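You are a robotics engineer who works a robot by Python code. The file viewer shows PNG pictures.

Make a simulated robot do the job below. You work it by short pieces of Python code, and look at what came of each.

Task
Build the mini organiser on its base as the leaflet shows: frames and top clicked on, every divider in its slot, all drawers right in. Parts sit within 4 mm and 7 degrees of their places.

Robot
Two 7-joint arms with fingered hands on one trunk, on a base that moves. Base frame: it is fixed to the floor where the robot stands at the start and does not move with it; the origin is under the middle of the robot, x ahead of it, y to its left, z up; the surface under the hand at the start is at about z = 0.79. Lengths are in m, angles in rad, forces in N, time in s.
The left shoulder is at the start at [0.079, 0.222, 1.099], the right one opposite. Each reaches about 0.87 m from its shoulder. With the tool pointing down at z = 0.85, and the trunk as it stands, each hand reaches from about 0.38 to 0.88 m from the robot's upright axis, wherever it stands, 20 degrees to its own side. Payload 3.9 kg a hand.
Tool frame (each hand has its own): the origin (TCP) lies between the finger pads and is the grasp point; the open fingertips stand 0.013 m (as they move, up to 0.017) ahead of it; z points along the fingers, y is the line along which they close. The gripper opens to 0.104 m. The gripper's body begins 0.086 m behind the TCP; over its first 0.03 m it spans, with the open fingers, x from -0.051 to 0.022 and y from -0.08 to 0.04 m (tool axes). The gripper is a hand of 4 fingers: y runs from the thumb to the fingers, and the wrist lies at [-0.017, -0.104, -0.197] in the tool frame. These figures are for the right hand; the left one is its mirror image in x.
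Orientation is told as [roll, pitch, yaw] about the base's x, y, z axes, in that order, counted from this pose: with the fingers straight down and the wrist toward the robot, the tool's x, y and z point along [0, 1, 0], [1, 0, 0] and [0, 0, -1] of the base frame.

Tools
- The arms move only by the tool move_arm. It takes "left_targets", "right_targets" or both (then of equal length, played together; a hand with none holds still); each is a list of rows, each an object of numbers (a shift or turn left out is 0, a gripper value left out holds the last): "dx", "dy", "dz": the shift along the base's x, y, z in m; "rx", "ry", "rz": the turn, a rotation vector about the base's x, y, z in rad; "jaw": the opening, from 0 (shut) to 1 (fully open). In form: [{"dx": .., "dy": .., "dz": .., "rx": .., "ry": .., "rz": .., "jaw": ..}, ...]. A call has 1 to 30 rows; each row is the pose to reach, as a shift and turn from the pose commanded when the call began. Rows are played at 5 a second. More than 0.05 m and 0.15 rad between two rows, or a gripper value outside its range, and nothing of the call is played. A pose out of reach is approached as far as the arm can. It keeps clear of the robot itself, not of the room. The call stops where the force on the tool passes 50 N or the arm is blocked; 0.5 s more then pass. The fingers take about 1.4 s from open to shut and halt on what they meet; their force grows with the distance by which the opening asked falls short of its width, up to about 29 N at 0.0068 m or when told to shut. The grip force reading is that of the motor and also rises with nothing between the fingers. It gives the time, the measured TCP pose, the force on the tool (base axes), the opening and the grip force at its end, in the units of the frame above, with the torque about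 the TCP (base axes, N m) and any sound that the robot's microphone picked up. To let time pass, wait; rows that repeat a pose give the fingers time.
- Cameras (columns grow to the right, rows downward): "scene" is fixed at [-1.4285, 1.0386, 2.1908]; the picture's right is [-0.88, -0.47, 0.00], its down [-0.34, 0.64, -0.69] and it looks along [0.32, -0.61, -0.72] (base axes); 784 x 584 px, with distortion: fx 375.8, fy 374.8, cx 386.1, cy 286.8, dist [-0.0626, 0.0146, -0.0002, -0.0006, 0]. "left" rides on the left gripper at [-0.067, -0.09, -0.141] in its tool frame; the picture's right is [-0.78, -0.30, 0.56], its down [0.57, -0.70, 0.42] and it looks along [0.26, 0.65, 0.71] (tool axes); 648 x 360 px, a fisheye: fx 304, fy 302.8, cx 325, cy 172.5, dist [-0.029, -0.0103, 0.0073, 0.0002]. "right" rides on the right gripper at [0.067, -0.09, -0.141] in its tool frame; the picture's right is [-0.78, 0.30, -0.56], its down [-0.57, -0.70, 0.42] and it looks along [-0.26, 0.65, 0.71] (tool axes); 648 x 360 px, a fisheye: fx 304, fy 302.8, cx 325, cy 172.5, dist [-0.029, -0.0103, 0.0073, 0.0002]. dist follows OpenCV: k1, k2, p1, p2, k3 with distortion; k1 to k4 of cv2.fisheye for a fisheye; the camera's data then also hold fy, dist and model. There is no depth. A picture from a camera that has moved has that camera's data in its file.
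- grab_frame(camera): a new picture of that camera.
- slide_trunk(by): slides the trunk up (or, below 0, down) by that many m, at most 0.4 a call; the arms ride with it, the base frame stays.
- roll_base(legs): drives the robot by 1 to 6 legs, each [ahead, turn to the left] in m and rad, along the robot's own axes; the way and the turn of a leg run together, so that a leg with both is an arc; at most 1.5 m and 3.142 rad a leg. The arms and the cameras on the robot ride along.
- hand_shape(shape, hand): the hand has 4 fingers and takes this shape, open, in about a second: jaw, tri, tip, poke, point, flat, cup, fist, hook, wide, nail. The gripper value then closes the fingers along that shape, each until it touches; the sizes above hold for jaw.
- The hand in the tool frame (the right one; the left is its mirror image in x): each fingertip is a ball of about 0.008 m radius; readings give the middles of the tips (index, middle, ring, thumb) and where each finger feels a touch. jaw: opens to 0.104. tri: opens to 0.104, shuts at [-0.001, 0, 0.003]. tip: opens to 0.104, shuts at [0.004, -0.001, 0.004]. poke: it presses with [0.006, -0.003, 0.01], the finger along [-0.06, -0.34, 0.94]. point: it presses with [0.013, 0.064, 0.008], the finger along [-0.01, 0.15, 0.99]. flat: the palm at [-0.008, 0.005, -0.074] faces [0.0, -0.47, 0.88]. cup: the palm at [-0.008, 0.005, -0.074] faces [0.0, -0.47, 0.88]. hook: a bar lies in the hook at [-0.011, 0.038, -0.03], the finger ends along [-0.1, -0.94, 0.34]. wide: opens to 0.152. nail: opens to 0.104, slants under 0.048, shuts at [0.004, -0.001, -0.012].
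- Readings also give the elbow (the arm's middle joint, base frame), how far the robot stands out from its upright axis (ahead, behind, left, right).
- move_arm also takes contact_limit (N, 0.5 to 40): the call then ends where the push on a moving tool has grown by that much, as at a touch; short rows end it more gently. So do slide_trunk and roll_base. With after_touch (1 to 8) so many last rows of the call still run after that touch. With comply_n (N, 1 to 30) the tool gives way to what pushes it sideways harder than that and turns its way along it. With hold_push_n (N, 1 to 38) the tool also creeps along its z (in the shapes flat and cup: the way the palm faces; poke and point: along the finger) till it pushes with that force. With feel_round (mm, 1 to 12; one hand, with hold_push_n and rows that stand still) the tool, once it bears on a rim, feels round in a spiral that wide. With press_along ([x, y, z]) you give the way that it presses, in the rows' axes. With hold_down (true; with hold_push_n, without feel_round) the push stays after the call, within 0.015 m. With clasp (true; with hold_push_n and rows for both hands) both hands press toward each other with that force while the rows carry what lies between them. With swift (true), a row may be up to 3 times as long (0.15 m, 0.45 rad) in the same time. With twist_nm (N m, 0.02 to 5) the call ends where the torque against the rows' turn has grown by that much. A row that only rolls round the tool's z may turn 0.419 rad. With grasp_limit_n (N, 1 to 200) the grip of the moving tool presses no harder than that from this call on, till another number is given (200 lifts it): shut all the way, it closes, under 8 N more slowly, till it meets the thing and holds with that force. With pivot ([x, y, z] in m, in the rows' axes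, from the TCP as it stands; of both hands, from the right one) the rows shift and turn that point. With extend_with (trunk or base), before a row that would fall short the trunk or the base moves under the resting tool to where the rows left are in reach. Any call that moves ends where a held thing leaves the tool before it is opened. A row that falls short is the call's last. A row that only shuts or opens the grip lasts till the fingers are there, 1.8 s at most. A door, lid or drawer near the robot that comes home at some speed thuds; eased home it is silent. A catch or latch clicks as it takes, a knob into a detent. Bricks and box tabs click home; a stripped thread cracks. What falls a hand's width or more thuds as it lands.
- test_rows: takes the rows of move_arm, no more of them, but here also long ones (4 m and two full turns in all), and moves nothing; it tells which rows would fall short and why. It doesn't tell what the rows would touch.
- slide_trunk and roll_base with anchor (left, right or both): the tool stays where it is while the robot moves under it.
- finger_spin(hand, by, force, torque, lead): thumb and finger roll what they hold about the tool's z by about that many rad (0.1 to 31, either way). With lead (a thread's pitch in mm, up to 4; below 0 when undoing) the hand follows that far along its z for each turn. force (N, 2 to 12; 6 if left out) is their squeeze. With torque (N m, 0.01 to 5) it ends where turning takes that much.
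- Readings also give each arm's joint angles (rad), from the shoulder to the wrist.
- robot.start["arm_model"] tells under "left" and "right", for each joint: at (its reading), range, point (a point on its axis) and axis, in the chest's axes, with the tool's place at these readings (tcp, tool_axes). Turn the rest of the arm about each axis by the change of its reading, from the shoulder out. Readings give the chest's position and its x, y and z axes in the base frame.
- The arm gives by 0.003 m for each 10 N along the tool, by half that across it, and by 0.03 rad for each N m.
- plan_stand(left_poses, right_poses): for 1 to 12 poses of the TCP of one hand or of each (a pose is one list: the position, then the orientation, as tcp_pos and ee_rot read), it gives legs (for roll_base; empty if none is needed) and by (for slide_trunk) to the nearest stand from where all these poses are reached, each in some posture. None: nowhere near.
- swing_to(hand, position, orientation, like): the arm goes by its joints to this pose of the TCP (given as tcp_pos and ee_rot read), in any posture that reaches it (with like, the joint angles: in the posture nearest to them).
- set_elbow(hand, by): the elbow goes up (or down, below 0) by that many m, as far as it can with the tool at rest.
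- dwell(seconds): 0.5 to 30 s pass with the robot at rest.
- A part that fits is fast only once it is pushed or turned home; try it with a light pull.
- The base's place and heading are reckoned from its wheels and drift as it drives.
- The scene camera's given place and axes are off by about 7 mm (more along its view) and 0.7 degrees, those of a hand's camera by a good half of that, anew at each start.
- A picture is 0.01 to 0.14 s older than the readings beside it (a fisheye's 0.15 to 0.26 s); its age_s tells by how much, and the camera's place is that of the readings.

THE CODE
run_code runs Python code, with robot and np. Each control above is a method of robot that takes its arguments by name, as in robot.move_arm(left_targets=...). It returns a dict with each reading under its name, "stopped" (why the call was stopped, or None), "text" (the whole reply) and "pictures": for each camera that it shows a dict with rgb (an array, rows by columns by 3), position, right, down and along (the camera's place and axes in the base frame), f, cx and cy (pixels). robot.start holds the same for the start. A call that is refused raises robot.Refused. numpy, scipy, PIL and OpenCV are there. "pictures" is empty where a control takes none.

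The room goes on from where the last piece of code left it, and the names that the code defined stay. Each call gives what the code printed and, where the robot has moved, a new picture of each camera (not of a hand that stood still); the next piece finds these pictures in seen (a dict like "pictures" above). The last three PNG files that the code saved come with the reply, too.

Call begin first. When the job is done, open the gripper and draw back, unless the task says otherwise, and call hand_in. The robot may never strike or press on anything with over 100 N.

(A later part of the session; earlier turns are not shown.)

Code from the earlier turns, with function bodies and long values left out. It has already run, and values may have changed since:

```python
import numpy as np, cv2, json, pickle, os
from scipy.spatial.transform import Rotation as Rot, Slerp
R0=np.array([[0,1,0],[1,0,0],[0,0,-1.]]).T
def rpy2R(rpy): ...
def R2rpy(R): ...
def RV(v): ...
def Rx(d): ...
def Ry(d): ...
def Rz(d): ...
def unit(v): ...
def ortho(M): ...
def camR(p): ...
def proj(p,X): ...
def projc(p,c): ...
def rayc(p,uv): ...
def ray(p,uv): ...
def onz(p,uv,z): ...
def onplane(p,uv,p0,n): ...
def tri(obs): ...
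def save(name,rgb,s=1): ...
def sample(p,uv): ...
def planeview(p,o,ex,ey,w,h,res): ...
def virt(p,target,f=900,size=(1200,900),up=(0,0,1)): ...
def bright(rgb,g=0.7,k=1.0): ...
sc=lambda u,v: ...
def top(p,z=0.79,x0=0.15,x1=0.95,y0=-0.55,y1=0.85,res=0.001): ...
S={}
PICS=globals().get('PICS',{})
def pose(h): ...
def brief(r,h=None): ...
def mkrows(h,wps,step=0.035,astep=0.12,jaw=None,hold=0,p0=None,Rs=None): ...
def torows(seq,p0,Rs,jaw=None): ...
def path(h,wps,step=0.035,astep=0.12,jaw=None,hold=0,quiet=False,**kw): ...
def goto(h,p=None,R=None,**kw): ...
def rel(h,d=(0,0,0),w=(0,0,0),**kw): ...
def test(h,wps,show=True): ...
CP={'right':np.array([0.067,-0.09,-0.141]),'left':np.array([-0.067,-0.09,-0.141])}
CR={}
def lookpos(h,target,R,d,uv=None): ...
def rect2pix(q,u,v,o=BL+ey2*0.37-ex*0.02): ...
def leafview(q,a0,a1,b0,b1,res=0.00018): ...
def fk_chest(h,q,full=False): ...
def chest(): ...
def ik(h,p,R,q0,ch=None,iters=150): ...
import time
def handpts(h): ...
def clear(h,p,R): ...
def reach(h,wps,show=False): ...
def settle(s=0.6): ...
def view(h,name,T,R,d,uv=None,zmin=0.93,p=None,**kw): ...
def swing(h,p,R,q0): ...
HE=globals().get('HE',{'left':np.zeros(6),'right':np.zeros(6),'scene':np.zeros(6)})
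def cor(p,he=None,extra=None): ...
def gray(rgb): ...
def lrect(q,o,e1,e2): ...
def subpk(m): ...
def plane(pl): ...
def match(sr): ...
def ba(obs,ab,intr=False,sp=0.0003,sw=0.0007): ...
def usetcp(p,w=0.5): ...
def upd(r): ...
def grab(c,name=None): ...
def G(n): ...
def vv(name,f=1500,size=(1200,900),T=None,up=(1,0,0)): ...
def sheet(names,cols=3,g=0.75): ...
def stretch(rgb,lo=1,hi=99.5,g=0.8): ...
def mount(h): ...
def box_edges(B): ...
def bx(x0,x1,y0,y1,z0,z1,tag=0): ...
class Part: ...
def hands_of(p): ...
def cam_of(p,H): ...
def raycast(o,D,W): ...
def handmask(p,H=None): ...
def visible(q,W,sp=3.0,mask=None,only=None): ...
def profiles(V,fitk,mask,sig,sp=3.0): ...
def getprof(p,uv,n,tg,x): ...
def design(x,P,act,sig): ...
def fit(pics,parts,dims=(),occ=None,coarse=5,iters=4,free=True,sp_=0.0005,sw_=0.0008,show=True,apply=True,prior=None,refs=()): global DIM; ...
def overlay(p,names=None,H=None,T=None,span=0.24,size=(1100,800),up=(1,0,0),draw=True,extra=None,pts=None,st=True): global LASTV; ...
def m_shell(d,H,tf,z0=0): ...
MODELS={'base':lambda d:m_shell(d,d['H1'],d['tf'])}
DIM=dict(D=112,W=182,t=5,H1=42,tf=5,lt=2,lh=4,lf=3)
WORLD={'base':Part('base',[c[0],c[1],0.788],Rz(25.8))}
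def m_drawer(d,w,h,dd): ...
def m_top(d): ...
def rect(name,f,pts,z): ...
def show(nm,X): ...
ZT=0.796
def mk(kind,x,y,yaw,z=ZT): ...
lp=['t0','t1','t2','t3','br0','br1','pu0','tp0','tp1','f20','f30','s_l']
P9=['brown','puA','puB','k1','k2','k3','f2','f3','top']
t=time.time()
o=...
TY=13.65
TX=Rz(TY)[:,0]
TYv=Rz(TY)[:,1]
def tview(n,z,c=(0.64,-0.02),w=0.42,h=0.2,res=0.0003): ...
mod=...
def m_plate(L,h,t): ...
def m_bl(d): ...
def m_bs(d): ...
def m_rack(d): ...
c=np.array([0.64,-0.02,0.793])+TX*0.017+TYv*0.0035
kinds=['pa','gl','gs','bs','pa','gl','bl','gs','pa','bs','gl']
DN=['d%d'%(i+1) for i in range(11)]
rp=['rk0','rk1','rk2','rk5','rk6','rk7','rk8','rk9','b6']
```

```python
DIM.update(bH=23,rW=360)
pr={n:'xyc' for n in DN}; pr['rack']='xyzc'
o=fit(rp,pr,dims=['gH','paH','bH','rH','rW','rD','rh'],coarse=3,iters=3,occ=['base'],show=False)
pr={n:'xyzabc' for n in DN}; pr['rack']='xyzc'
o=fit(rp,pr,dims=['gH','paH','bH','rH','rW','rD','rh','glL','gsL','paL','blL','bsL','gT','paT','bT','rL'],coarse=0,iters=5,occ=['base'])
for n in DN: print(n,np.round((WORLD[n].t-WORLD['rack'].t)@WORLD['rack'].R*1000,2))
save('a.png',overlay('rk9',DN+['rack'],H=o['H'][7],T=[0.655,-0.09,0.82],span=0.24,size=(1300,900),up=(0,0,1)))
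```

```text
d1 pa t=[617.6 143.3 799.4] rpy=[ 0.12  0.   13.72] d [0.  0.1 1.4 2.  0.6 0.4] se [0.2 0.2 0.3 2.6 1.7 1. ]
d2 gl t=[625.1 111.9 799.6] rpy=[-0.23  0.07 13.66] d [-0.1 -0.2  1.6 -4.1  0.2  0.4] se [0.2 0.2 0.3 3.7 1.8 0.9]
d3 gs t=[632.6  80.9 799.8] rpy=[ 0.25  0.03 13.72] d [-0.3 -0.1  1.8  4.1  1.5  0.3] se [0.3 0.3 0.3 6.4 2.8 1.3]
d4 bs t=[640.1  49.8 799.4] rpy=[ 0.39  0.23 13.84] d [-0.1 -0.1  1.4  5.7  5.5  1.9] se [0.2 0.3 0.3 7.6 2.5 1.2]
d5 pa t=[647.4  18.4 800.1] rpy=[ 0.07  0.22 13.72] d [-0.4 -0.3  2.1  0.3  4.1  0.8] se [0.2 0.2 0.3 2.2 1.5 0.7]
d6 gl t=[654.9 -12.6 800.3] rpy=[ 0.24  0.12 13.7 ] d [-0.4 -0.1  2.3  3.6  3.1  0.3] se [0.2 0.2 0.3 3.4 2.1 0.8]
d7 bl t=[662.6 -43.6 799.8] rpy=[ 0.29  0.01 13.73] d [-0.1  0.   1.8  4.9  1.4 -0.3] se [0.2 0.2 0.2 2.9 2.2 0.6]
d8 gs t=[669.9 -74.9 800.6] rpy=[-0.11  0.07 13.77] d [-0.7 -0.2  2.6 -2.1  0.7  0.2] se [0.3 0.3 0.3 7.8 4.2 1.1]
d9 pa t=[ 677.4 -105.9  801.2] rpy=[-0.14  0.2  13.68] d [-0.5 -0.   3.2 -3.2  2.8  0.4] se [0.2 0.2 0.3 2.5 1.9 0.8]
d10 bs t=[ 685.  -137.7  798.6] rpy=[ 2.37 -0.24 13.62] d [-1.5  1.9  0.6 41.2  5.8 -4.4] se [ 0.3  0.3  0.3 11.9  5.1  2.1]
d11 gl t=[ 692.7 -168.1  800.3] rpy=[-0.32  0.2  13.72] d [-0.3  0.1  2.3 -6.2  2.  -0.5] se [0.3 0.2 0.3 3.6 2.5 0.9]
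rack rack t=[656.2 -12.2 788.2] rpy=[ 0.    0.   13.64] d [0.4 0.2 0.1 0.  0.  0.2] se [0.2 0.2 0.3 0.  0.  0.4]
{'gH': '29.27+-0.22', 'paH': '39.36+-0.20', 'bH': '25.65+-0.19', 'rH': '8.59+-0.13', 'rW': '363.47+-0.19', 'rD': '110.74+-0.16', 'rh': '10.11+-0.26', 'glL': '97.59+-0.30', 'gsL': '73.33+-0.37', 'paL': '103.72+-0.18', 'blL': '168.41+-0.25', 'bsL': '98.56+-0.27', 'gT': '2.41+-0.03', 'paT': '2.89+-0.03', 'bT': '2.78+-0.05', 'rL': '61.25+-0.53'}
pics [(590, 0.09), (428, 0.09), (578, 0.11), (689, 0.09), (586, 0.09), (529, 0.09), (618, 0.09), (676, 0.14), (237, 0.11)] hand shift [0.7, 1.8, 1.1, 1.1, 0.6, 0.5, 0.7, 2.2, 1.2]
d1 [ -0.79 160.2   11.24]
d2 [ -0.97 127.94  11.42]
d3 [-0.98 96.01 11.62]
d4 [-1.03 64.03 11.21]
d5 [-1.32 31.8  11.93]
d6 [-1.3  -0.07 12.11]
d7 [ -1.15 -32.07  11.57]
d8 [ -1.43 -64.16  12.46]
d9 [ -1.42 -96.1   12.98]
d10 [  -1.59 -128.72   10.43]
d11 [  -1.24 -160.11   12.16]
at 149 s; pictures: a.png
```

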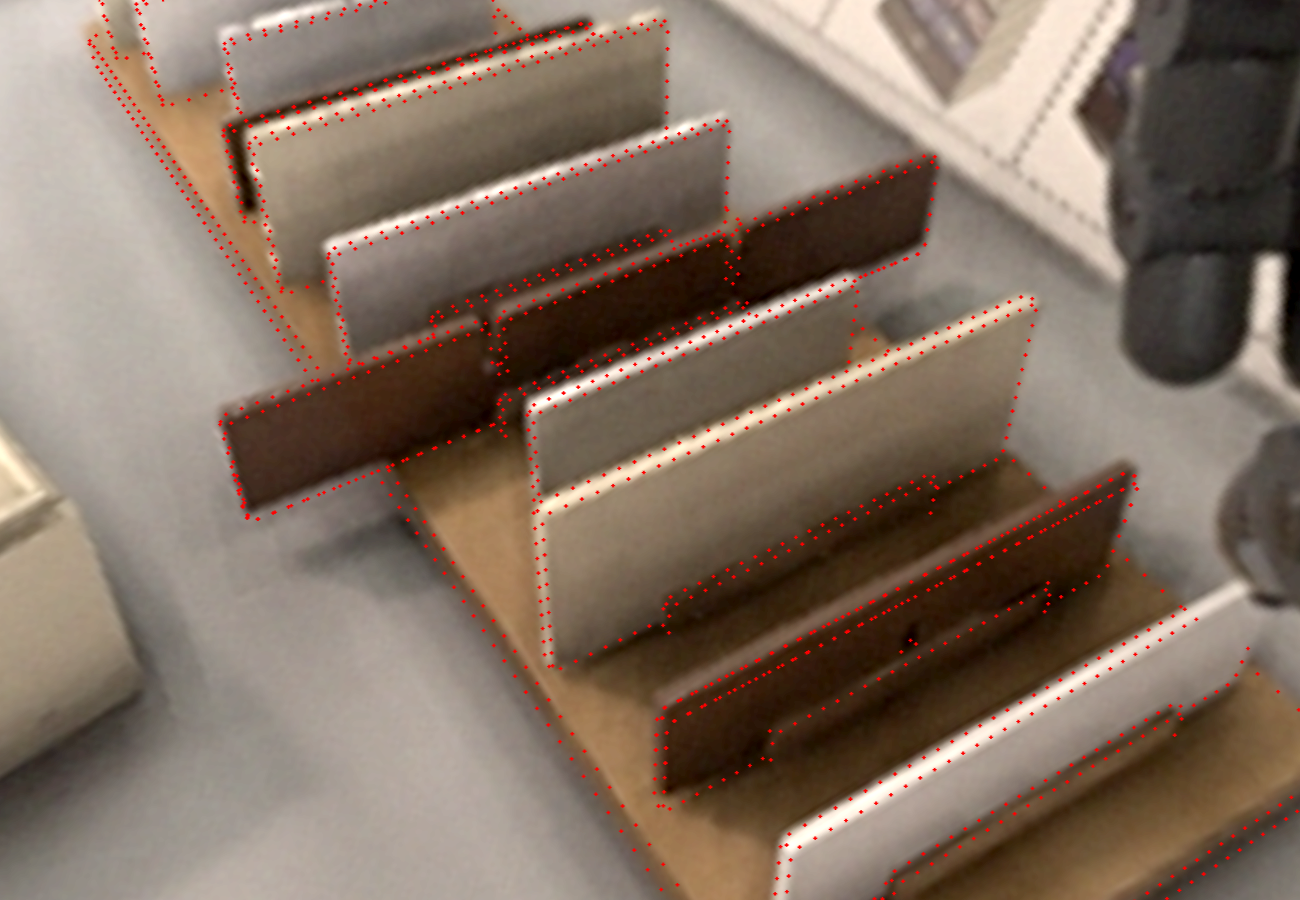

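```python
def m_bs(d):
    L,h,t,w=d['bsL']/2,d['bH'],d['bT']/2,d['nw']/2
    return [bx(-w,w,-t,t,h/2,h),bx(-L,-w,-t,t,0,h),bx(w,L,-t,t,0,h)]
def m_bl(d):
    L,h,t,n,w=d['blL']/2,d['bH'],d['bT']/2,d['nx'],d['nw']/2
    return [bx(-n-w,-n+w,-t,t,0,h/2),bx(n-w,n+w,-t,t,0,h/2),bx(-L,-n-w,-t,t,0,h),bx(-n+w,n-w,-t,t,0,h),bx(n+w,L,-t,t,0,h)]
MODELS['bl']=m_bl; MODELS['bs']=m_bs
def m_rack(d):
    B=[bx(-d['rD']/2,d['rD']/2,-d['rW']/2,d['rW']/2,0,d['rH'])]
    for i in range(11):
        y=(5-i)*d['rS']
        B+=[bx(-d['rL']/2,d['rL']/2,y+1.8,y+3.8,d['rH'],d['rH']+d['rh']),bx(-d['rL']/2,d['rL']/2,y-1.8,y-3.8,d['rH'],d['rH']+d['rh'])]
    return B
MODELS['rack']=m_rack
c=np.array([0.655,-0.0125,0.793]); DIM.update(rH=6.5,rh=7,rW=360,rD=110,bH=25,gH=29.5,paH=39.5)
WORLD['rack']=Part('rack',c,Rz(13.67))
for i,k in enumerate(kinds): WORLD[DN[i]]=Part(k,c+TYv*(5-i)*0.032+[0,0,0.0068],Rz(13.67))
pr={n:'xyzc' for n in DN}; pr['rack']='xyzc'
o=fit(rp+['cr0','cr7','cl2','cl3'],pr,dims=['gH','paH','bH','rH','rW','rD','rh','glL','gsL','paL','blL','bsL','gT','paT','bT','rL','nx','nw'],coarse=0,iters=6,occ=['base'],show=False)
print({k:round(DIM[k],2) for k in ['gH','paH','bH','rH','rW','rD','rh','glL','gsL','paL','blL','bsL','gT','paT','bT','rL','nx','nw']}); print(WORLD['rack'])
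for n in DN: print(n,np.round((WORLD[n].t-WORLD['rack'].t)@WORLD['rack'].R*1000,2),WORLD[n])
save('a.png',overlay('rk9',DN+['rack'],H=o['H'][7],T=[0.655,-0.09,0.82],span=0.22,size=(1200,800),up=(0,0,1)))
```

```text
{'gH': 29.73, 'paH': 39.28, 'bH': 25.39, 'rH': 8.61, 'rW': 359.42, 'rD': 109.37, 'rh': 6.59, 'glL': 97.35, 'gsL': 73.08, 'paL': 103.59, 'blL': 168.19, 'bsL': 98.64, 'gT': 2.4, 'paT': 2.91, 'bT': 2.79, 'rL': 59.35, 'nx': 29.75, 'nw': 3.89}
rack t=[654.  -12.8 791.9] rpy=[ 0.    0.   13.62]
d1 [  1.04 159.88   8.38] pa t=[617.4 142.8 800.3] rpy=[ 0.    0.   13.68]
d2 [  0.96 127.94   7.94] gl t=[624.8 111.8 799.9] rpy=[ 0.    0.   13.63]
d3 [ 0.94 95.9   8.  ] gs t=[632.3  80.6 799.9] rpy=[ 0.    0.   13.68]
d4 [ 0.95 63.93  8.24] bs t=[639.9  49.5 800.2] rpy=[ 0.    0.   13.77]
d5 [ 0.89 31.87  8.65] pa t=[647.4  18.4 800.6] rpy=[ 0.    0.   13.66]
d6 [ 0.86 -0.08  8.08] gl t=[654.9 -12.7 800. ] rpy=[ 0.    0.   13.66]
d7 [  0.91 -32.07   8.14] bl t=[662.4 -43.8 800.1] rpy=[ 0.    0.   13.68]
d8 [  0.81 -64.1    8.16] gs t=[669.9 -74.9 800.1] rpy=[ 0.    0.   13.72]
d9 [  0.82 -96.1    8.59] pa t=[ 677.4 -106.   800.5] rpy=[ 0.    0.   13.66]
d10 [   0.98 -128.03    8.2 ] bs t=[ 685.1 -137.   800.1] rpy=[ 0.   0.  13.7]
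d11 [   0.79 -160.06    8.02] gl t=[ 692.5 -168.2  800. ] rpy=[ 0.   0.  13.7]
at 149 s; pictures: a.png
```

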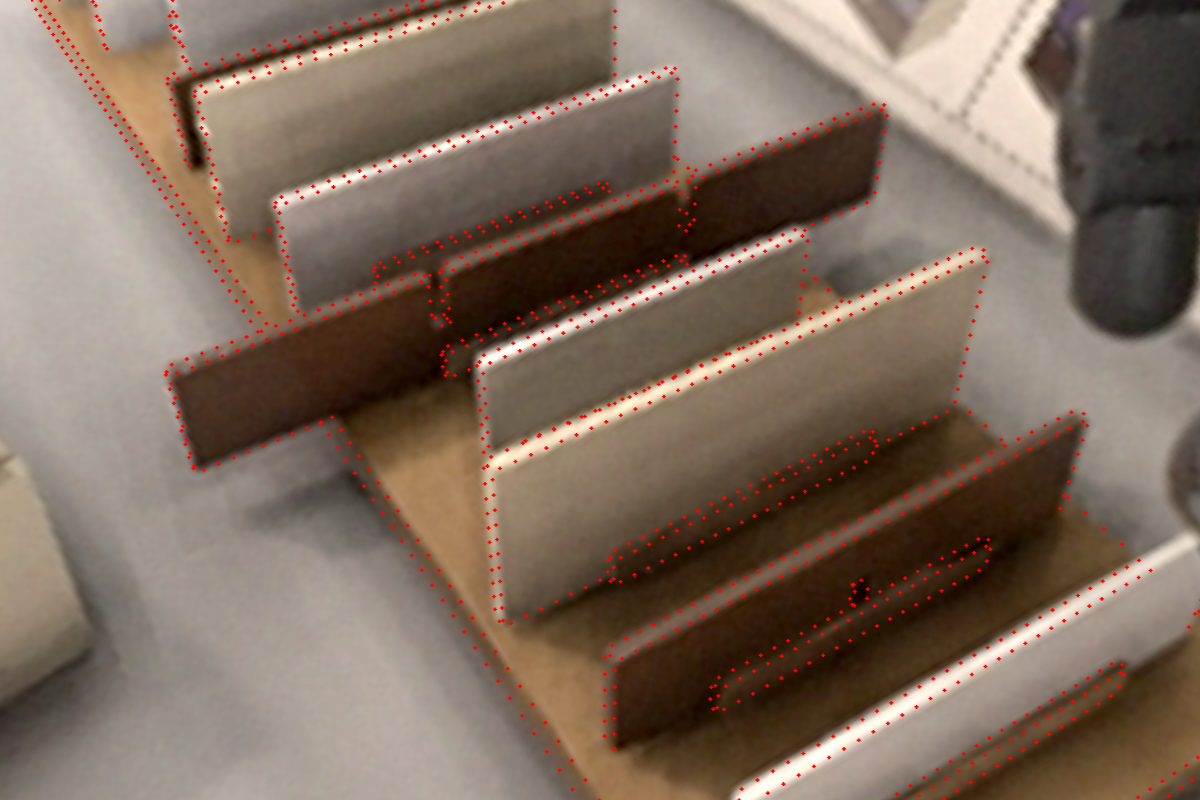

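```python
import inspect
def savestate():
    pickle.dump((DIM,{n:(p.kind,p.t,p.R,p.hand) for n,p in WORLD.items()},HE,CP,CR),open('state.pk','wb'))
savestate()
def shot(name,cams=('left','right')):
    ps=[grab(c,name+'_'+c[0]) for c in cams]
    for p in ps: p['shot']=name
    if len(ps)==2:
        a,b=ps; a['other']=hands_of(b)[b['cam']]; b['other']=hands_of(a)[a['cam']]
    return [name+'_'+c[0] for c in cams]
T=np.array([0.50,0.08,1.0]); RL=Rz(-70)@R0
pl_=lookpos('left',T,RL,0.27,(460,170)); print(pl_)
RR=Rz(20)@Rx(50)@R0
print(reach('left',[(pl_,RL)]),reach('right',[(T+RR[:,2]*0.03,RR)]))
q,e,m,el=ik('right',T+RR[:,2]*0.03,RR,S['right_joint angles']); print(q,e,m,el)
```

```text
[0.5769 0.1453 1.0973]
True True
[ 0.4186  0.5081 -0.7668  2.0207  0.7948 -0.8519  0.9891] 2.1653705269738811e-16 0.4925780719689188 [ 0.2142 -0.3358  1.0185]
at 149 s; pictures: scene
```

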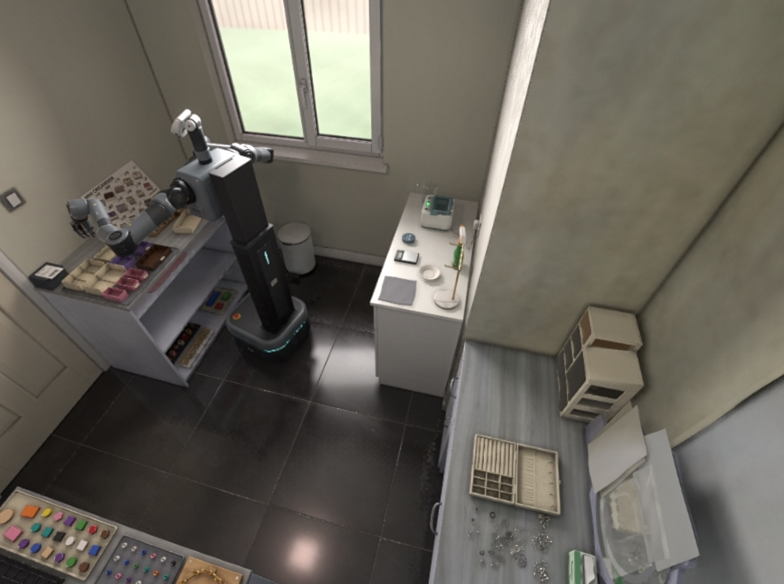

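```python
goto('left',pl_+[0,0.01,0.01],RL)
goto('right',T+RR[:,2]*0.02,RR,hold=2)
def jaw(h,v,n=1,**kw):
    r=upd(robot.move_arm(**{h+'_targets':[dict(jaw=float(v))]*n},**kw)); return r
def handview(name,w=0.13,h=0.11,res=0.00026):
    q=G(name); p,R=pose('right')
    im=np.ascontiguousarray(stretch(planeview(q,p+R@[0.0,-w/2,-0.09],R[:,1],R[:,2],w,h,res),g=0.6))
    for k in range(-6,7): cv2.line(im,(int((w/2+k*0.01)/res),0),(int((w/2+k*0.01)/res),im.shape[0]),(255,255,0) if k==0 else (0,200,0),1)
    for k in range(-9,3): cv2.line(im,(0,int((0.09+k*0.01)/res)),(im.shape[1],int((0.09+k*0.01)/res)),(255,255,0) if k==0 else (0,200,0),1)
    return im
ims=[]
for shp in('jaw','tri','tip'):
    if shp!='jaw': upd(robot.hand_shape(shape=shp,hand='right'))
    for v in(0.14,0.0):
        jaw('right',v); settle(0.5); print(shp,v,S['right_finger_gap'],S['right_grip_force'],S['right_fingertips'])
        grab('left','hv'); ims.append(handview('hv'))
p,R=pose('right'); print((G('hv')['position']-p)@R)
save('a.png',np.vstack([np.hstack(ims[0::2]),np.hstack(ims[1::2])]))
```

```text
t=152.1 | l p=[0.576  0.1555 1.1058] rpy=[  0.1   0.1 -70.4] F=[-0.1, 0.6, -0.5] T=[0.01, -0.03, 0.0] gap=0.0097 gf=0.0 | left joints allow a turn about the tool's z of=[2.618, -3.665]
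t=154.8 | r p=[0.4958 0.0938 0.9886] rpy=[50.2  0.2 19.8] F=[0.8, -0.1, 0.2] T=[0.01, 0.0, 0.02] gap=0.0106 gf=0.0 | left_mean force=[-0.11, -0.46, -0.3] | right_mean force=[0.1, 0.29, 0.09] | right joints allow a turn about the tool's z of=[2.269, -3.491]
jaw 0.14 0.0145 0.0 [[0.0071, 0.0152, 0.0036], [-0.0114, 0.015, 0.0043], [-0.0312, 0.0155, 0.0005], [0.0006, -0.0166, 0.0032]]
jaw 0.0 0.0 29.1 [[0.0078, 0.0026, 0.0044], [-0.0107, 0.0033, 0.0035], [-0.0305, 0.0049, 0.001], [-0.0017, -0.0017, 0.0009]]
tri 0.14 0.0143 0.0 [[0.0084, 0.0146, 0.0045], [-0.0108, 0.0154, 0.0031], [-0.0302, -0.0067, -0.0535], [0.0001, -0.0158, 0.0027]]
tri 0.0 0.0003 29.5 [[0.0072, 0.0053, 0.0043], [-0.0108, 0.003, 0.002], [-0.0303, -0.0077, -0.0586], [-0.0006, -0.0018, 0.0019]]
tip 0.14 0.0122 0.1 [[0.0079, 0.0132, 0.0036], [-0.0114, -0.0045, -0.0466], [-0.0296, -0.007, -0.0535], [0.0005, -0.0161, 0.0027]]
tip 0.0 0.0001 28.8 [[0.0055, -0.0098, -0.0024], [-0.0103, -0.0018, -0.0499], [-0.0303, -0.0069, -0.0597], [-0.006, 0.0049, -0.0016]]
[ 0.2775  0.0307 -0.0744]
at 168 s; pictures: scene, right, left, a.png
```

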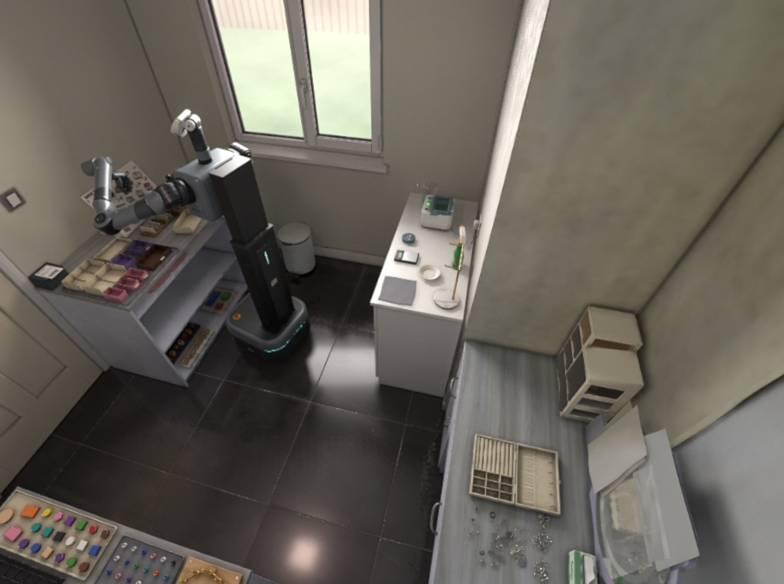

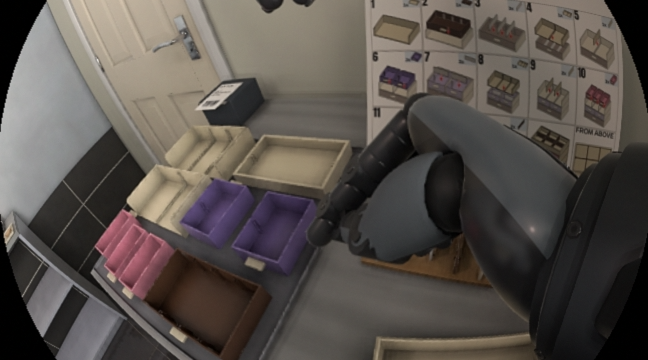

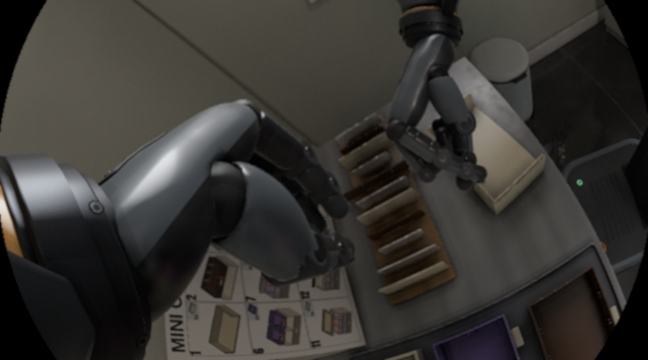

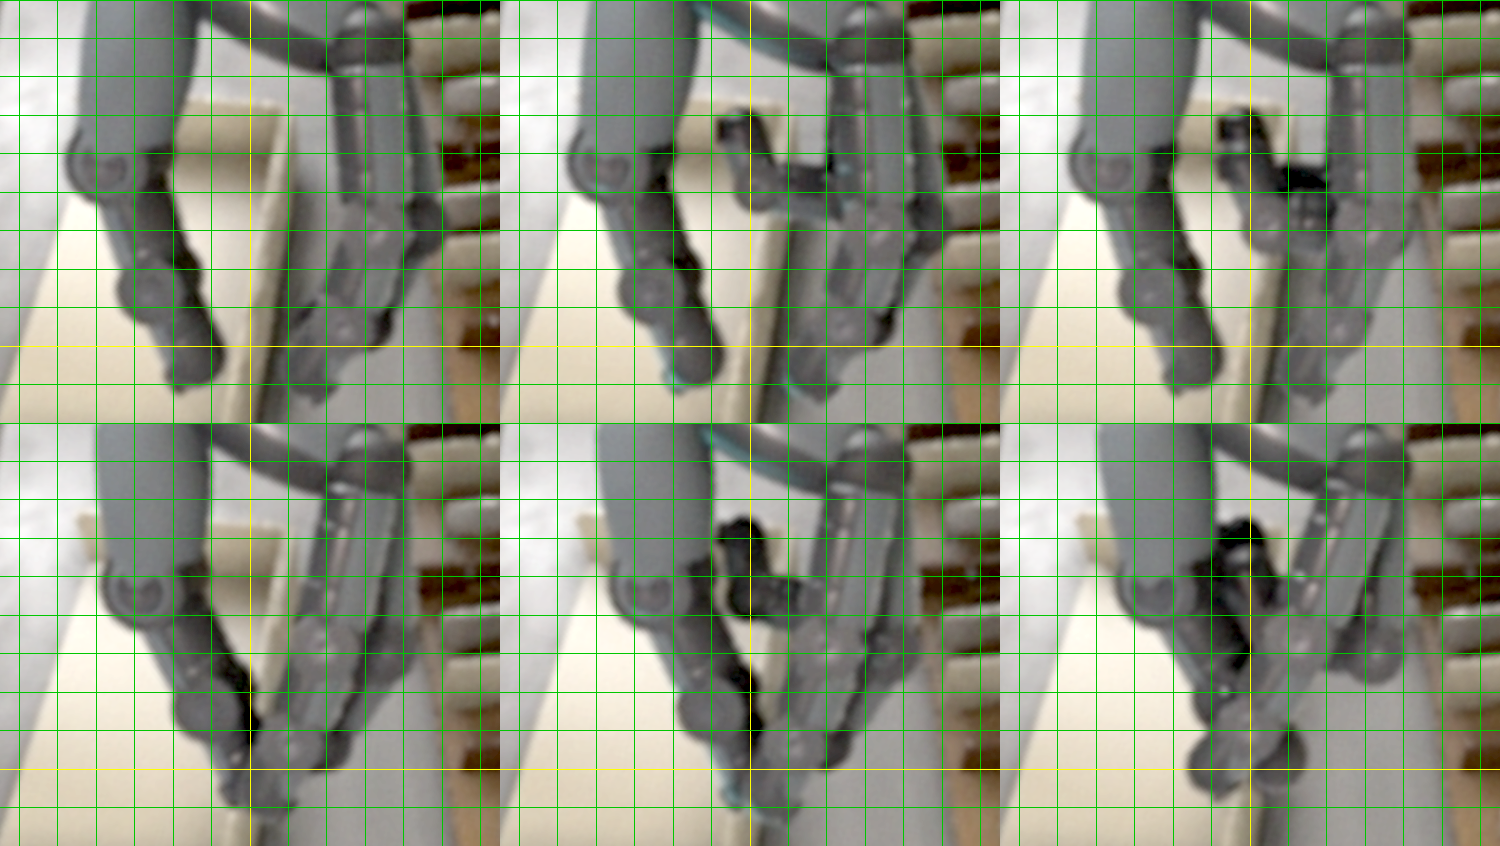

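```python
jaw('right',0.2); upd(robot.hand_shape(shape='tri',hand='right')); jaw('right',0.15)
goto('right',[0.50,-0.22,1.02],Rz(40)@R0)
def refcam(n,refs):
    o=fit([n],{},refs=refs,coarse=2,iters=3,show=False,sp_=0.001,sw_=0.001); return cam_of(PICS[n],o['H'][0])
def pview(q,part,o,e1,e2,w,h,res=0.15,grid=10,H=None):
    pt=WORLD[part]; t,R=pt.world(H)
    im=np.ascontiguousarray(stretch(planeview(q,pt.pt(o,H),R@np.array(e1,float),R@np.array(e2,float),w/1000,h/1000,res/1000)))
    a0=np.dot(o,e1); b0=np.dot(o,e2)
    for a in np.arange(np.ceil(a0/grid)*grid,a0+w,grid):
        u=int(round((a-a0)/res)); cv2.line(im,(u,0),(u,10),(0,255,0),1); cv2.putText(im,'%d'%(a*np.sum(e1)),(u-8,22),0,0.4,(0,255,0))
    for b in np.arange(np.ceil(b0/grid)*grid,b0+h,grid):
        v=int(round((b-b0)/res)); cv2.line(im,(0,v),(10,v),(0,255,0),1); cv2.putText(im,'%d'%(b*np.sum(e2)),(12,v+4),0,0.4,(0,255,0))
    return im
ims=[]
q0=refcam('br0',['brown','puA']); q1=refcam('br1',['brown']); q2=refcam('pu0',['puA','brown'])
ims.append(pview(q0,'brown',[47.5,90,42],[0,-1,0],[0,0,-1],180,48,0.125))
ims.append(pview(q1,'brown',[0,90,30],[0,-1,0],[-1,0,0],180,55,0.125))
ims.append(pview(q1,'brown',[55,90,30],[0,-1,0],[-1,0,0],180,30,0.125))
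save('a.png',np.vstack(ims))
qf=refcam('f30',['f3']); qt=refcam('tp0',['top'])
save('b.png',np.vstack([pview(qf,'f3',[48,90,52],[0,-1,0],[0,0,-1],180,55,0.125),pview(q2,'puA',[90,-35.5,42],[-1,0,0],[0,0,-1],180,45,0.125),pview(qt,'top',[90,-83,30],[-1,0,0],[0,0,-1],180,40,0.125)]))
```

```text
t=174.7 | r p=[ 0.5016 -0.2175  1.0202] rpy=[-0.2  0.2 39.9] F=[0.3, -0.1, 0.6] T=[-0.02, 0.01, -0.02] gap=0.0166 gf=0.1 | right joints allow a turn about the tool's z of=[1.396, -3.491]
at 175 s; pictures: scene, right, a.png, b.png
```

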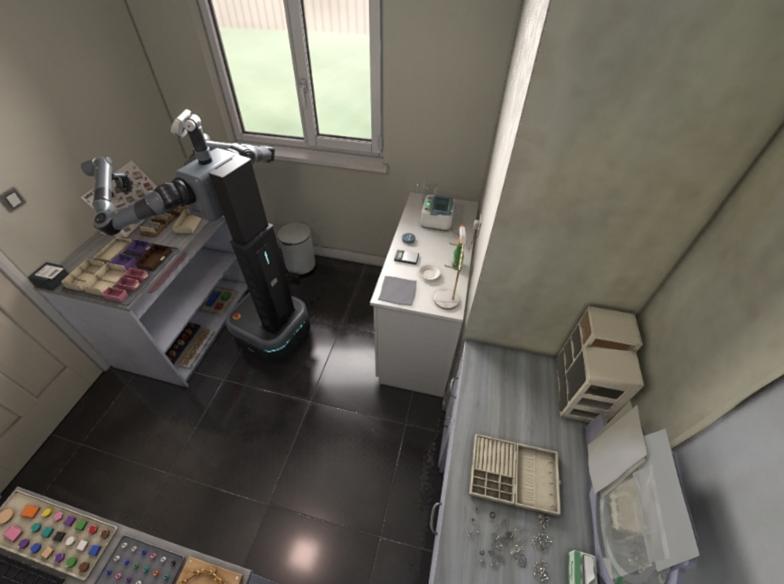

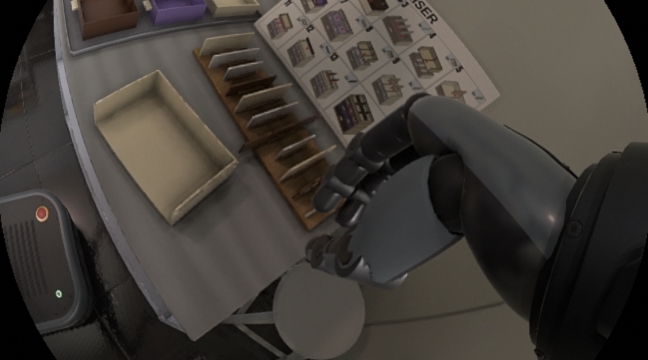

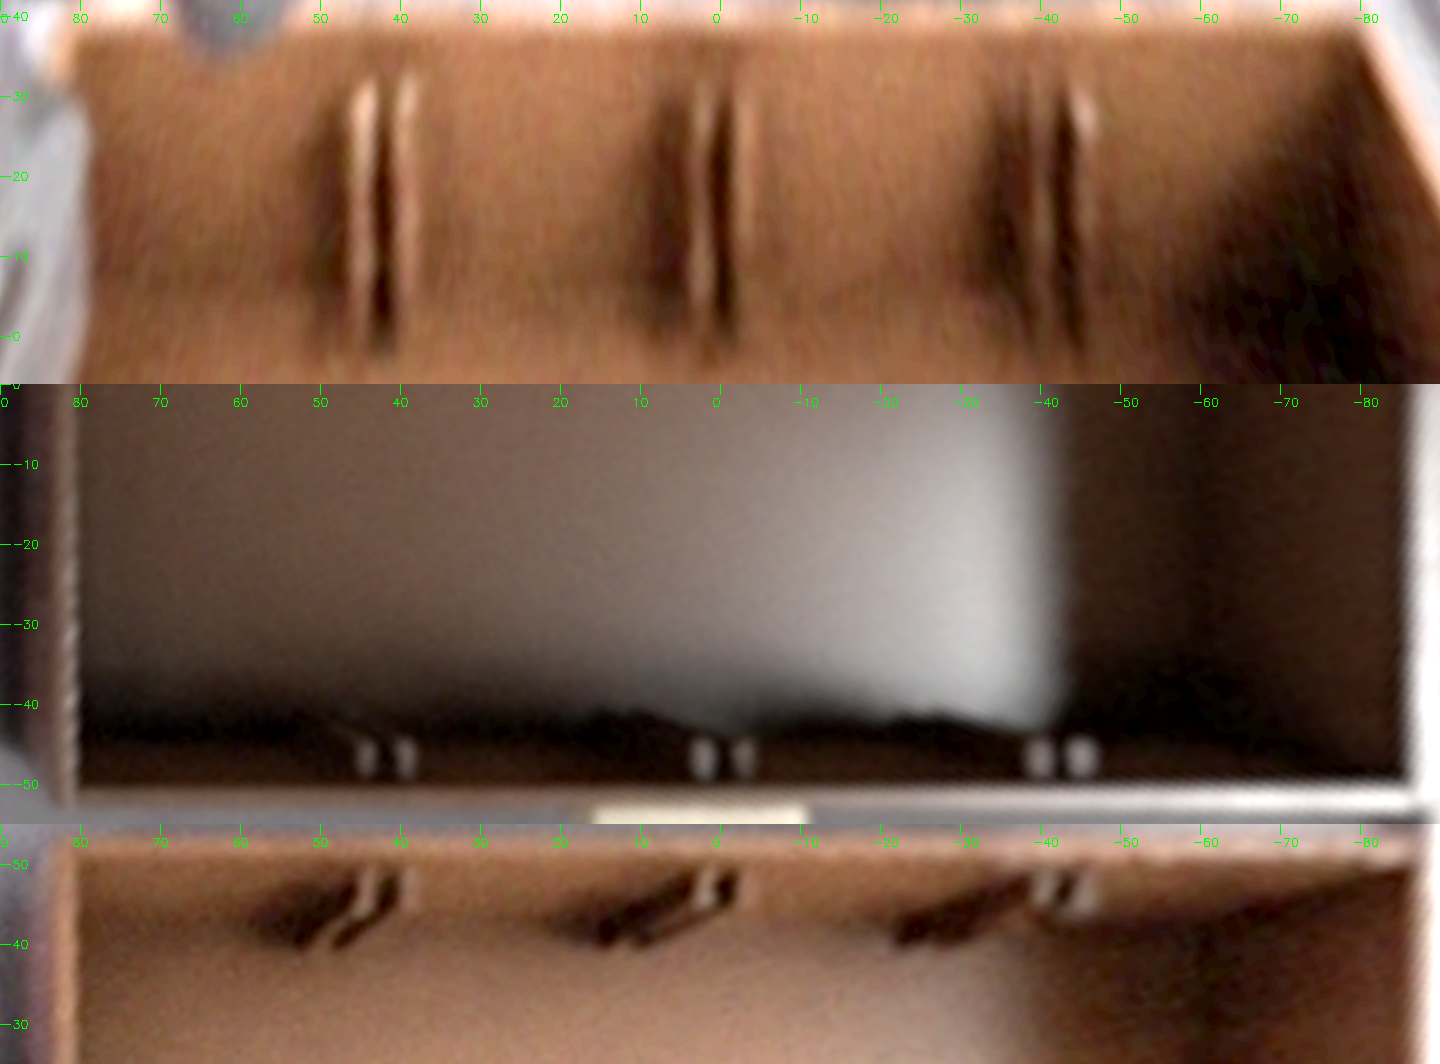

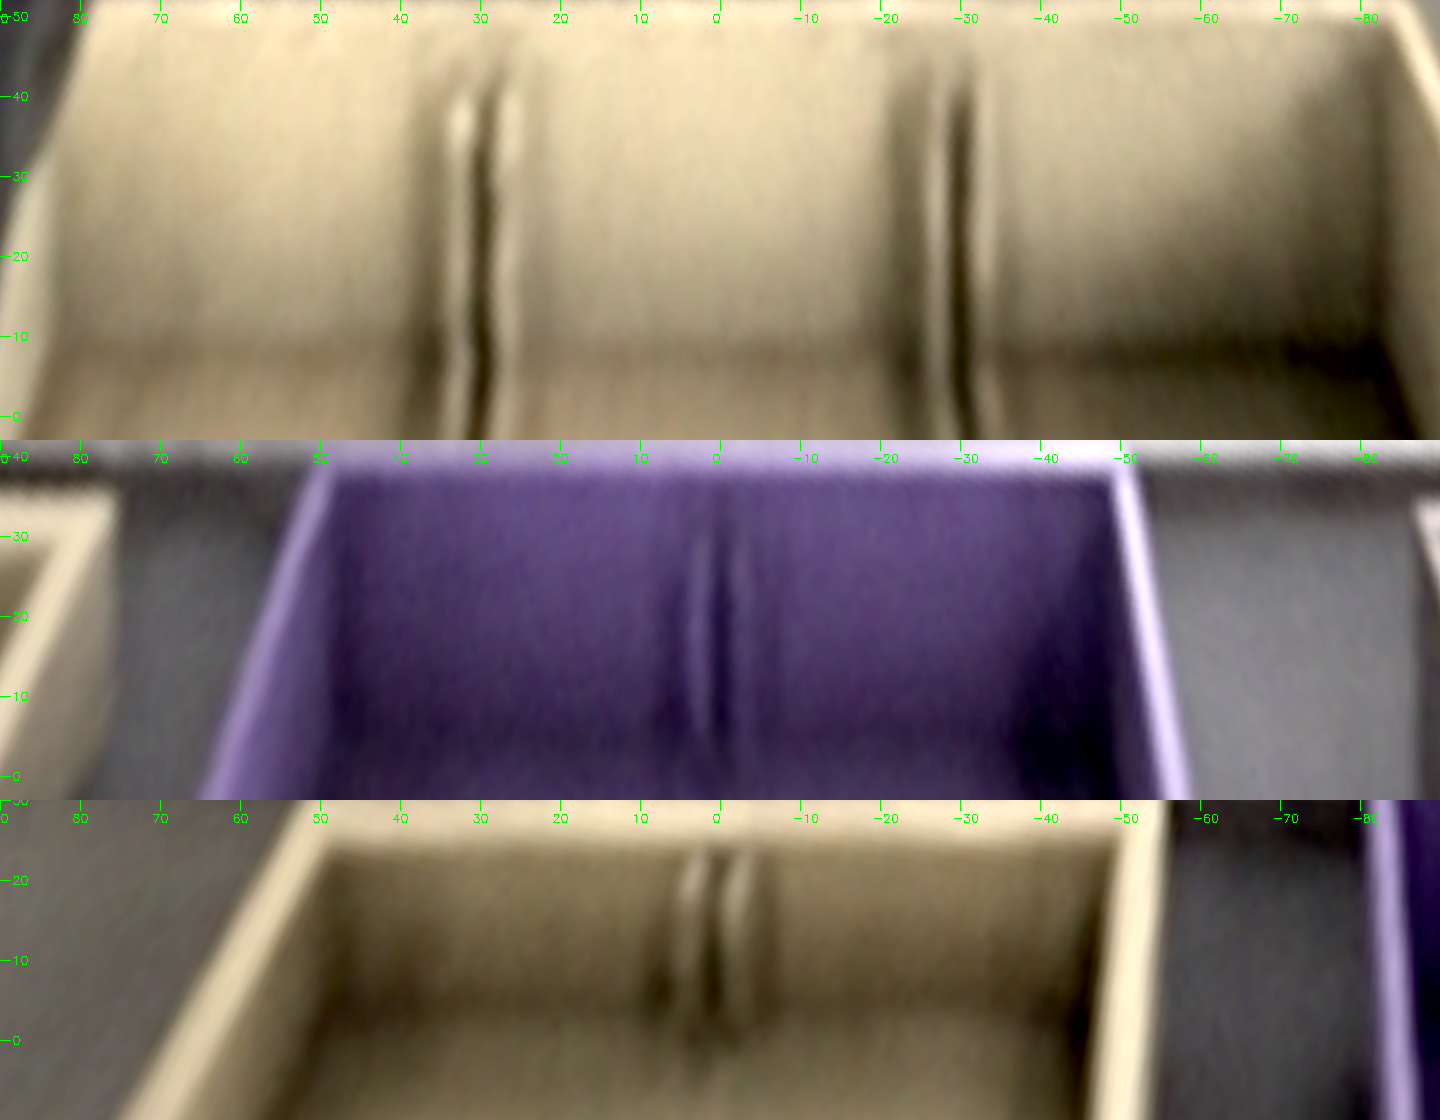

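```python
def best(h,p,R,dz,post):
    ch=(np.array([0,0,1.096+dz]),np.eye(3)); b=None
    for q7 in(-2,0,2):
        q0=[0.5,0.6,-0.8,1.9,0.5,-1.2,q7] if post<0 else [1.3,0.6,-1.4,1.7,-2.0,1.2,q7]
        q,e,m,el=ik(h,p,R,q0,ch,50)
        if e<1e-3 and q[5]*post>0 and(b is None or m>b[0]): b=(m,q)
    return '  --      ' if b is None else '%.2f(%4.1f)'%(b[0],b[1][6])
W=WORLD
L=[('brown',W['brown'].pt([-50,-22,33]),13.6),('brown pl',W['base'].pt([-53,-22,37]),25.5),('brownW',W['brown'].pt([0,0,33]),13.6),('k1',W['k1'].pt([-50,0,33]),13.6),('k2',W['k2'].pt([-50,0,33]),13.6),('k3',W['k3'].pt([-50,0,33]),193),('puA',W['puA'].pt([-50,0,33]),13.6),('puB',W['puB'].pt([-50,0,33]),191),('f2',W['f2'].pt([52,0,35]),13.6),('f3',W['f3'].pt([52,0,35]),13.6),('top',W['top'].pt([0,0,20]),13.6),('f pl',W['base'].pt([52,0,80]),25.5),('k pl',W['base'].pt([-53,-58,130]),25.5),('d2',W['d2'].pt([0,0,27]),-76.4),('d6',W['d6'].pt([0,0,27]),-76.4),('d pl',W['base'].pt([0,-42,37]),-64.5)]
for nm,p,yaw in L:
    print('%9s'%nm,np.round(p,2),yaw,' | '.join(' '.join(best('left',p,Rz(yaw)@R0,dz,s) for dz in(0.05,0.15,0.28)) for s in(-1,1)))
for nm,p,yaw in [('d11',W['d11'].pt([0,0,27]),103.6),('d7',W['d7'].pt([0,0,27]),103.6),('d1',W['d1'].pt([0,0,27]),103.6),('d pl',W['base'].pt([0,0,37]),115.5),('d pl',W['base'].pt([0,40,80]),25.5),('top',W['base'].pt([0,0,160]),25.5)]:
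    print('%9s'%nm,np.round(p,2),yaw,' | '.join(' '.join(best('right',p,Rz(yaw)@R0,dz,s) for dz in(0.0,0.07,0.15,0.28)) for s in(-1,)))
```

```text
brown [0.35 0.25 0.83] 13.6   --       0.16( 0.5) 0.60( 1.2) |   --         --         --      
 brown pl [ 0.43 -0.08  0.83] 25.5 0.28( 2.5) 0.30( 1.5) 0.51( 2.1) | 0.58(-0.9) 0.58(-0.8) 0.41(-0.9)
   brownW [0.39 0.29 0.83] 13.6 0.01( 0.3) 0.24( 0.4) 0.66( 1.0) | 0.05(-1.6) 0.07(-1.5)   --      
       k1 [0.31 0.41 0.83] 13.6   --       0.20( 0.6) 0.61( 1.9) | 0.10(-2.0)   --       0.45( 2.6)
       k2 [0.29 0.48 0.83] 13.6 0.05(-0.1) 0.26(-0.2) 0.54(-0.2) | 0.17(-2.3)   --       0.43( 2.6)
       k3 [0.38 0.58 0.83] 193 0.08(-2.9) 0.02(-3.0)   --       | 0.28(-0.2) 0.40(-0.3)   --      
      puA [0.49 0.26 0.83] 13.6 0.30( 0.4) 0.50( 0.5) 0.87( 1.0) | 0.36(-1.6) 0.26(-1.5) 0.01(-1.1)
      puB [0.56 0.4  0.83] 191 0.16(-2.8)   --         --       | 0.14(-0.0)   --         --      
       f2 [0.52 0.54 0.83] 13.6 0.73( 0.4) 0.91( 0.4) 1.15( 0.3) |   --       0.38( 2.6) 0.40( 2.6)
       f3 [0.65 0.57 0.83] 13.6 1.14( 0.3) 0.89( 0.3)   --       | 0.11( 2.9) 0.34( 2.7)   --      
      top [0.65 0.35 0.82] 13.6 0.85( 1.0) 1.06( 1.1) 0.90( 1.2) | 0.73(-2.3) 0.84(-2.2) 0.61(-2.4)
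     f pl [ 0.52 -0.01  0.87] 25.5 0.32( 2.1) 0.32( 2.0) 0.57( 1.9) | 0.63(-1.1) 0.72(-1.1) 0.57(-1.0)
     k pl [ 0.45 -0.11  0.92] 25.5 0.41( 2.5) 0.28( 2.4) 0.33( 1.7) | 0.54(-1.0) 0.58(-0.9) 0.47(-1.0)
       d2 [0.62 0.11 0.83] -76.4 0.99(-0.7) 1.12(-0.9) 0.49(-1.4) | 0.98( 2.0) 0.82( 1.8)   --      
       d6 [ 0.65 -0.01  0.83] -76.4 0.93(-0.6) 0.77(-0.8)   --       | 0.74( 2.1) 0.41( 1.8)   --      
     d pl [ 0.49 -0.07  0.83] -64.5 0.59(-0.1) 0.75(-0.0) 0.85( 0.5) | 0.26( 2.7) 0.31( 2.7) 0.45( 2.6)
      d11 [ 0.69 -0.17  0.83] 103.6   --         --         --         --      
       d7 [ 0.66 -0.04  0.83] 103.6 0.59(-1.3) 0.58(-1.4)   --         --      
       d1 [0.62 0.14 0.83] 103.6 0.52(-1.1)   --         --         --      
     d pl [ 0.47 -0.03  0.83] 115.5 0.60(-0.9) 0.68(-1.0) 0.82(-1.2) 0.93(-1.4)
     d pl [0.45 0.   0.87] 25.5 0.20( 0.4) 0.33( 0.3) 0.47( 0.3) 0.77( 0.7)
      top [ 0.47 -0.03  0.95] 25.5 0.10( 0.9) 0.19( 0.3) 0.32( 0.3) 0.56( 0.2)
at 175 s; pictures: none, as the robot has not moved
```

```python
lib=r'''
def jaw(h,v,n=1,**kw):
    return upd(robot.move_arm(**{h+'_targets':[dict(jaw=float(v))]*n},**kw))
def shot(name,cams=('left','right')):
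    ps=[grab(c,name+'_'+c[0]) for c in cams]
    for p in ps: p['shot']=name
    if len(ps)==2:
        a,b=ps; a['other']=hands_of(b)[b['cam']]; b['other']=hands_of(a)[a['cam']]
    return [name+'_'+c[0] for c in cams]
CNT=globals().get('CNT',[0])
def newname(): CNT[0]+=1; return 'x%d'%CNT[0]
def locate(h,refs,coarse=(4,2),wait=0.5):
    if wait: settle(wait)
    n=shot(newname(),(h,)); o=fit(n,{},refs=refs,coarse=list(coarse),iters=3,show=False,sp_=0.0012,sw_=0.0015)
    H=o['H'][0]; d=o['ds'][0]; PICS[n[0]]['H']=H
    print('locate',n[0],len(d['w']),'rms %.2f'%np.sqrt((d['w']*d['off']**2).sum()/d['w'].sum()),'shift',np.round((H[h][0]-pose(h)[0])*1000,1),np.round(Rot.from_matrix(H[h][1]@pose(h)[1].T).as_rotvec(degrees=True),2))
    return H,n[0]
def delta(H,h,p,R): return np.array(p)-H[h][0], Rot.from_matrix(R@H[h][1].T).as_rotvec()
def servo(h,p,R,refs,tol=0.0006,n=3,**kw):
    for i in range(n+1):
        H,nm=locate(h,refs); d,w=delta(H,h,p,R); print('  err',np.round(d*1000,1),np.round(np.degrees(w),2))
        if (np.linalg.norm(d)<tol and np.linalg.norm(w)<0.008) or i==n: break
        assert np.linalg.norm(d)<0.02
        rel(h,d,w,quiet=True,hold=1,**kw)
    return H,nm
def trunk(z):
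    by=z+1.096-S['chest position'][2]
    r=upd(robot.slide_trunk(by=float(by))); print('trunk',S['chest position'],r['stopped'])
def tipsW(h,H=None):
    p,R=H[h] if H else pose(h); return p+np.array(S[h+'_fingertips'])@R.T
def inpart(n,X,H=None):
    t,R=WORLD[n].world(H); return (np.array(X)-t)@R*1000
def rinpart(n,R,H=None): return Rot.from_matrix(WORLD[n].world(H)[1].T@R).as_euler('xyz',degrees=True)
def savestate():
    pickle.dump((DIM,{n:(p.kind,p.t,p.R,p.hand) for n,p in WORLD.items()},HE,CP,CR),open('state.pk','wb'))
'''
open('lib8.py','w').write(lib); exec(lib)
DIM.update(bh=37,uh=37,kh=37,hzf=58)
for n in('brown','puA','puB','k1','k2','k3'): WORLD[n].t[2]=0.7943
goto('left',[0.45,0.30,1.0],Rz(13.6)@R0)
trunk(0.25)
upd(robot.hand_shape(shape='tri',hand='left')); jaw('left',0.16)
Rg=WORLD['brown'].R@R0; pg=WORLD['brown'].pt([-50.6,-22.5,34])
print(reach('left',[(pg+[0,0,0.04],Rg),(pg,Rg)]))
goto('left',pg+[0,0,0.035],Rg)
H,nm=servo('left',pg+[0,0,0.022],Rg,['brown','puA'])
print(inpart('brown',tipsW('left',H)),S['left_joint angles'])
save('a.png',overlay(nm,['brown','puA'],H=H))
```

```text
t=177.7 | l p=[0.4519 0.3021 1.0008] rpy=[-0.2 -0.1 13.9] F=[0.3, -0.1, -0.2] T=[-0.01, 0.01, 0.0] gap=0.0097 gf=0.1 | left joints allow a turn about the tool's z of=[4.189, -1.571]
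trunk [0.0009, -0.0009, 1.3432] None
True
t=184.5 | l p=[0.3422 0.2501 0.8625] rpy=[ 0.2  0.2 13.2] F=[-0.2, -0.1, -0.1] T=[0.02, 0.02, -0.01] gap=0.0156 gf=0.1 | left joints allow a turn about the tool's z of=[1.222, -1.745]
locate x1_l 290 rms 0.16 shift [ 1.8 -0.7  0.8] [0.05 0.02 0.14]
  err [  1.    2.6 -13.2] [-0.08 -0.38  0.15]
locate x2_l 300 rms 0.14 shift [-0.   0.  -0.1] [-0.04  0.14  0.2 ]
  err [-1.4 -0.2 -1.4] [ 0.39 -0.12 -0.31]
locate x3_l 294 rms 0.15 shift [0.1 0.1 1.4] [0.08 0.12 0.16]
  err [ 0.8 -0.4 -0.3] [-0.24  0.07  0.19]
locate x4_l 305 rms 0.14 shift [-0.  -1.4  1. ] [0.11 0.11 0.17]
  err [-0.3 -0.9  0.9] [-0.27  0.09  0.18]
[[-34.3908 -30.1839  50.9454]
 [-33.6269  -9.9851  50.7334]
 [-56.8249   7.5405 108.6473]
 [-66.8704 -22.2888  52.4928]] [-0.443, 0.901, -0.693, 2.119, -0.368, -0.939, 1.386]
at 188 s; pictures: scene, right, left, a.png
```

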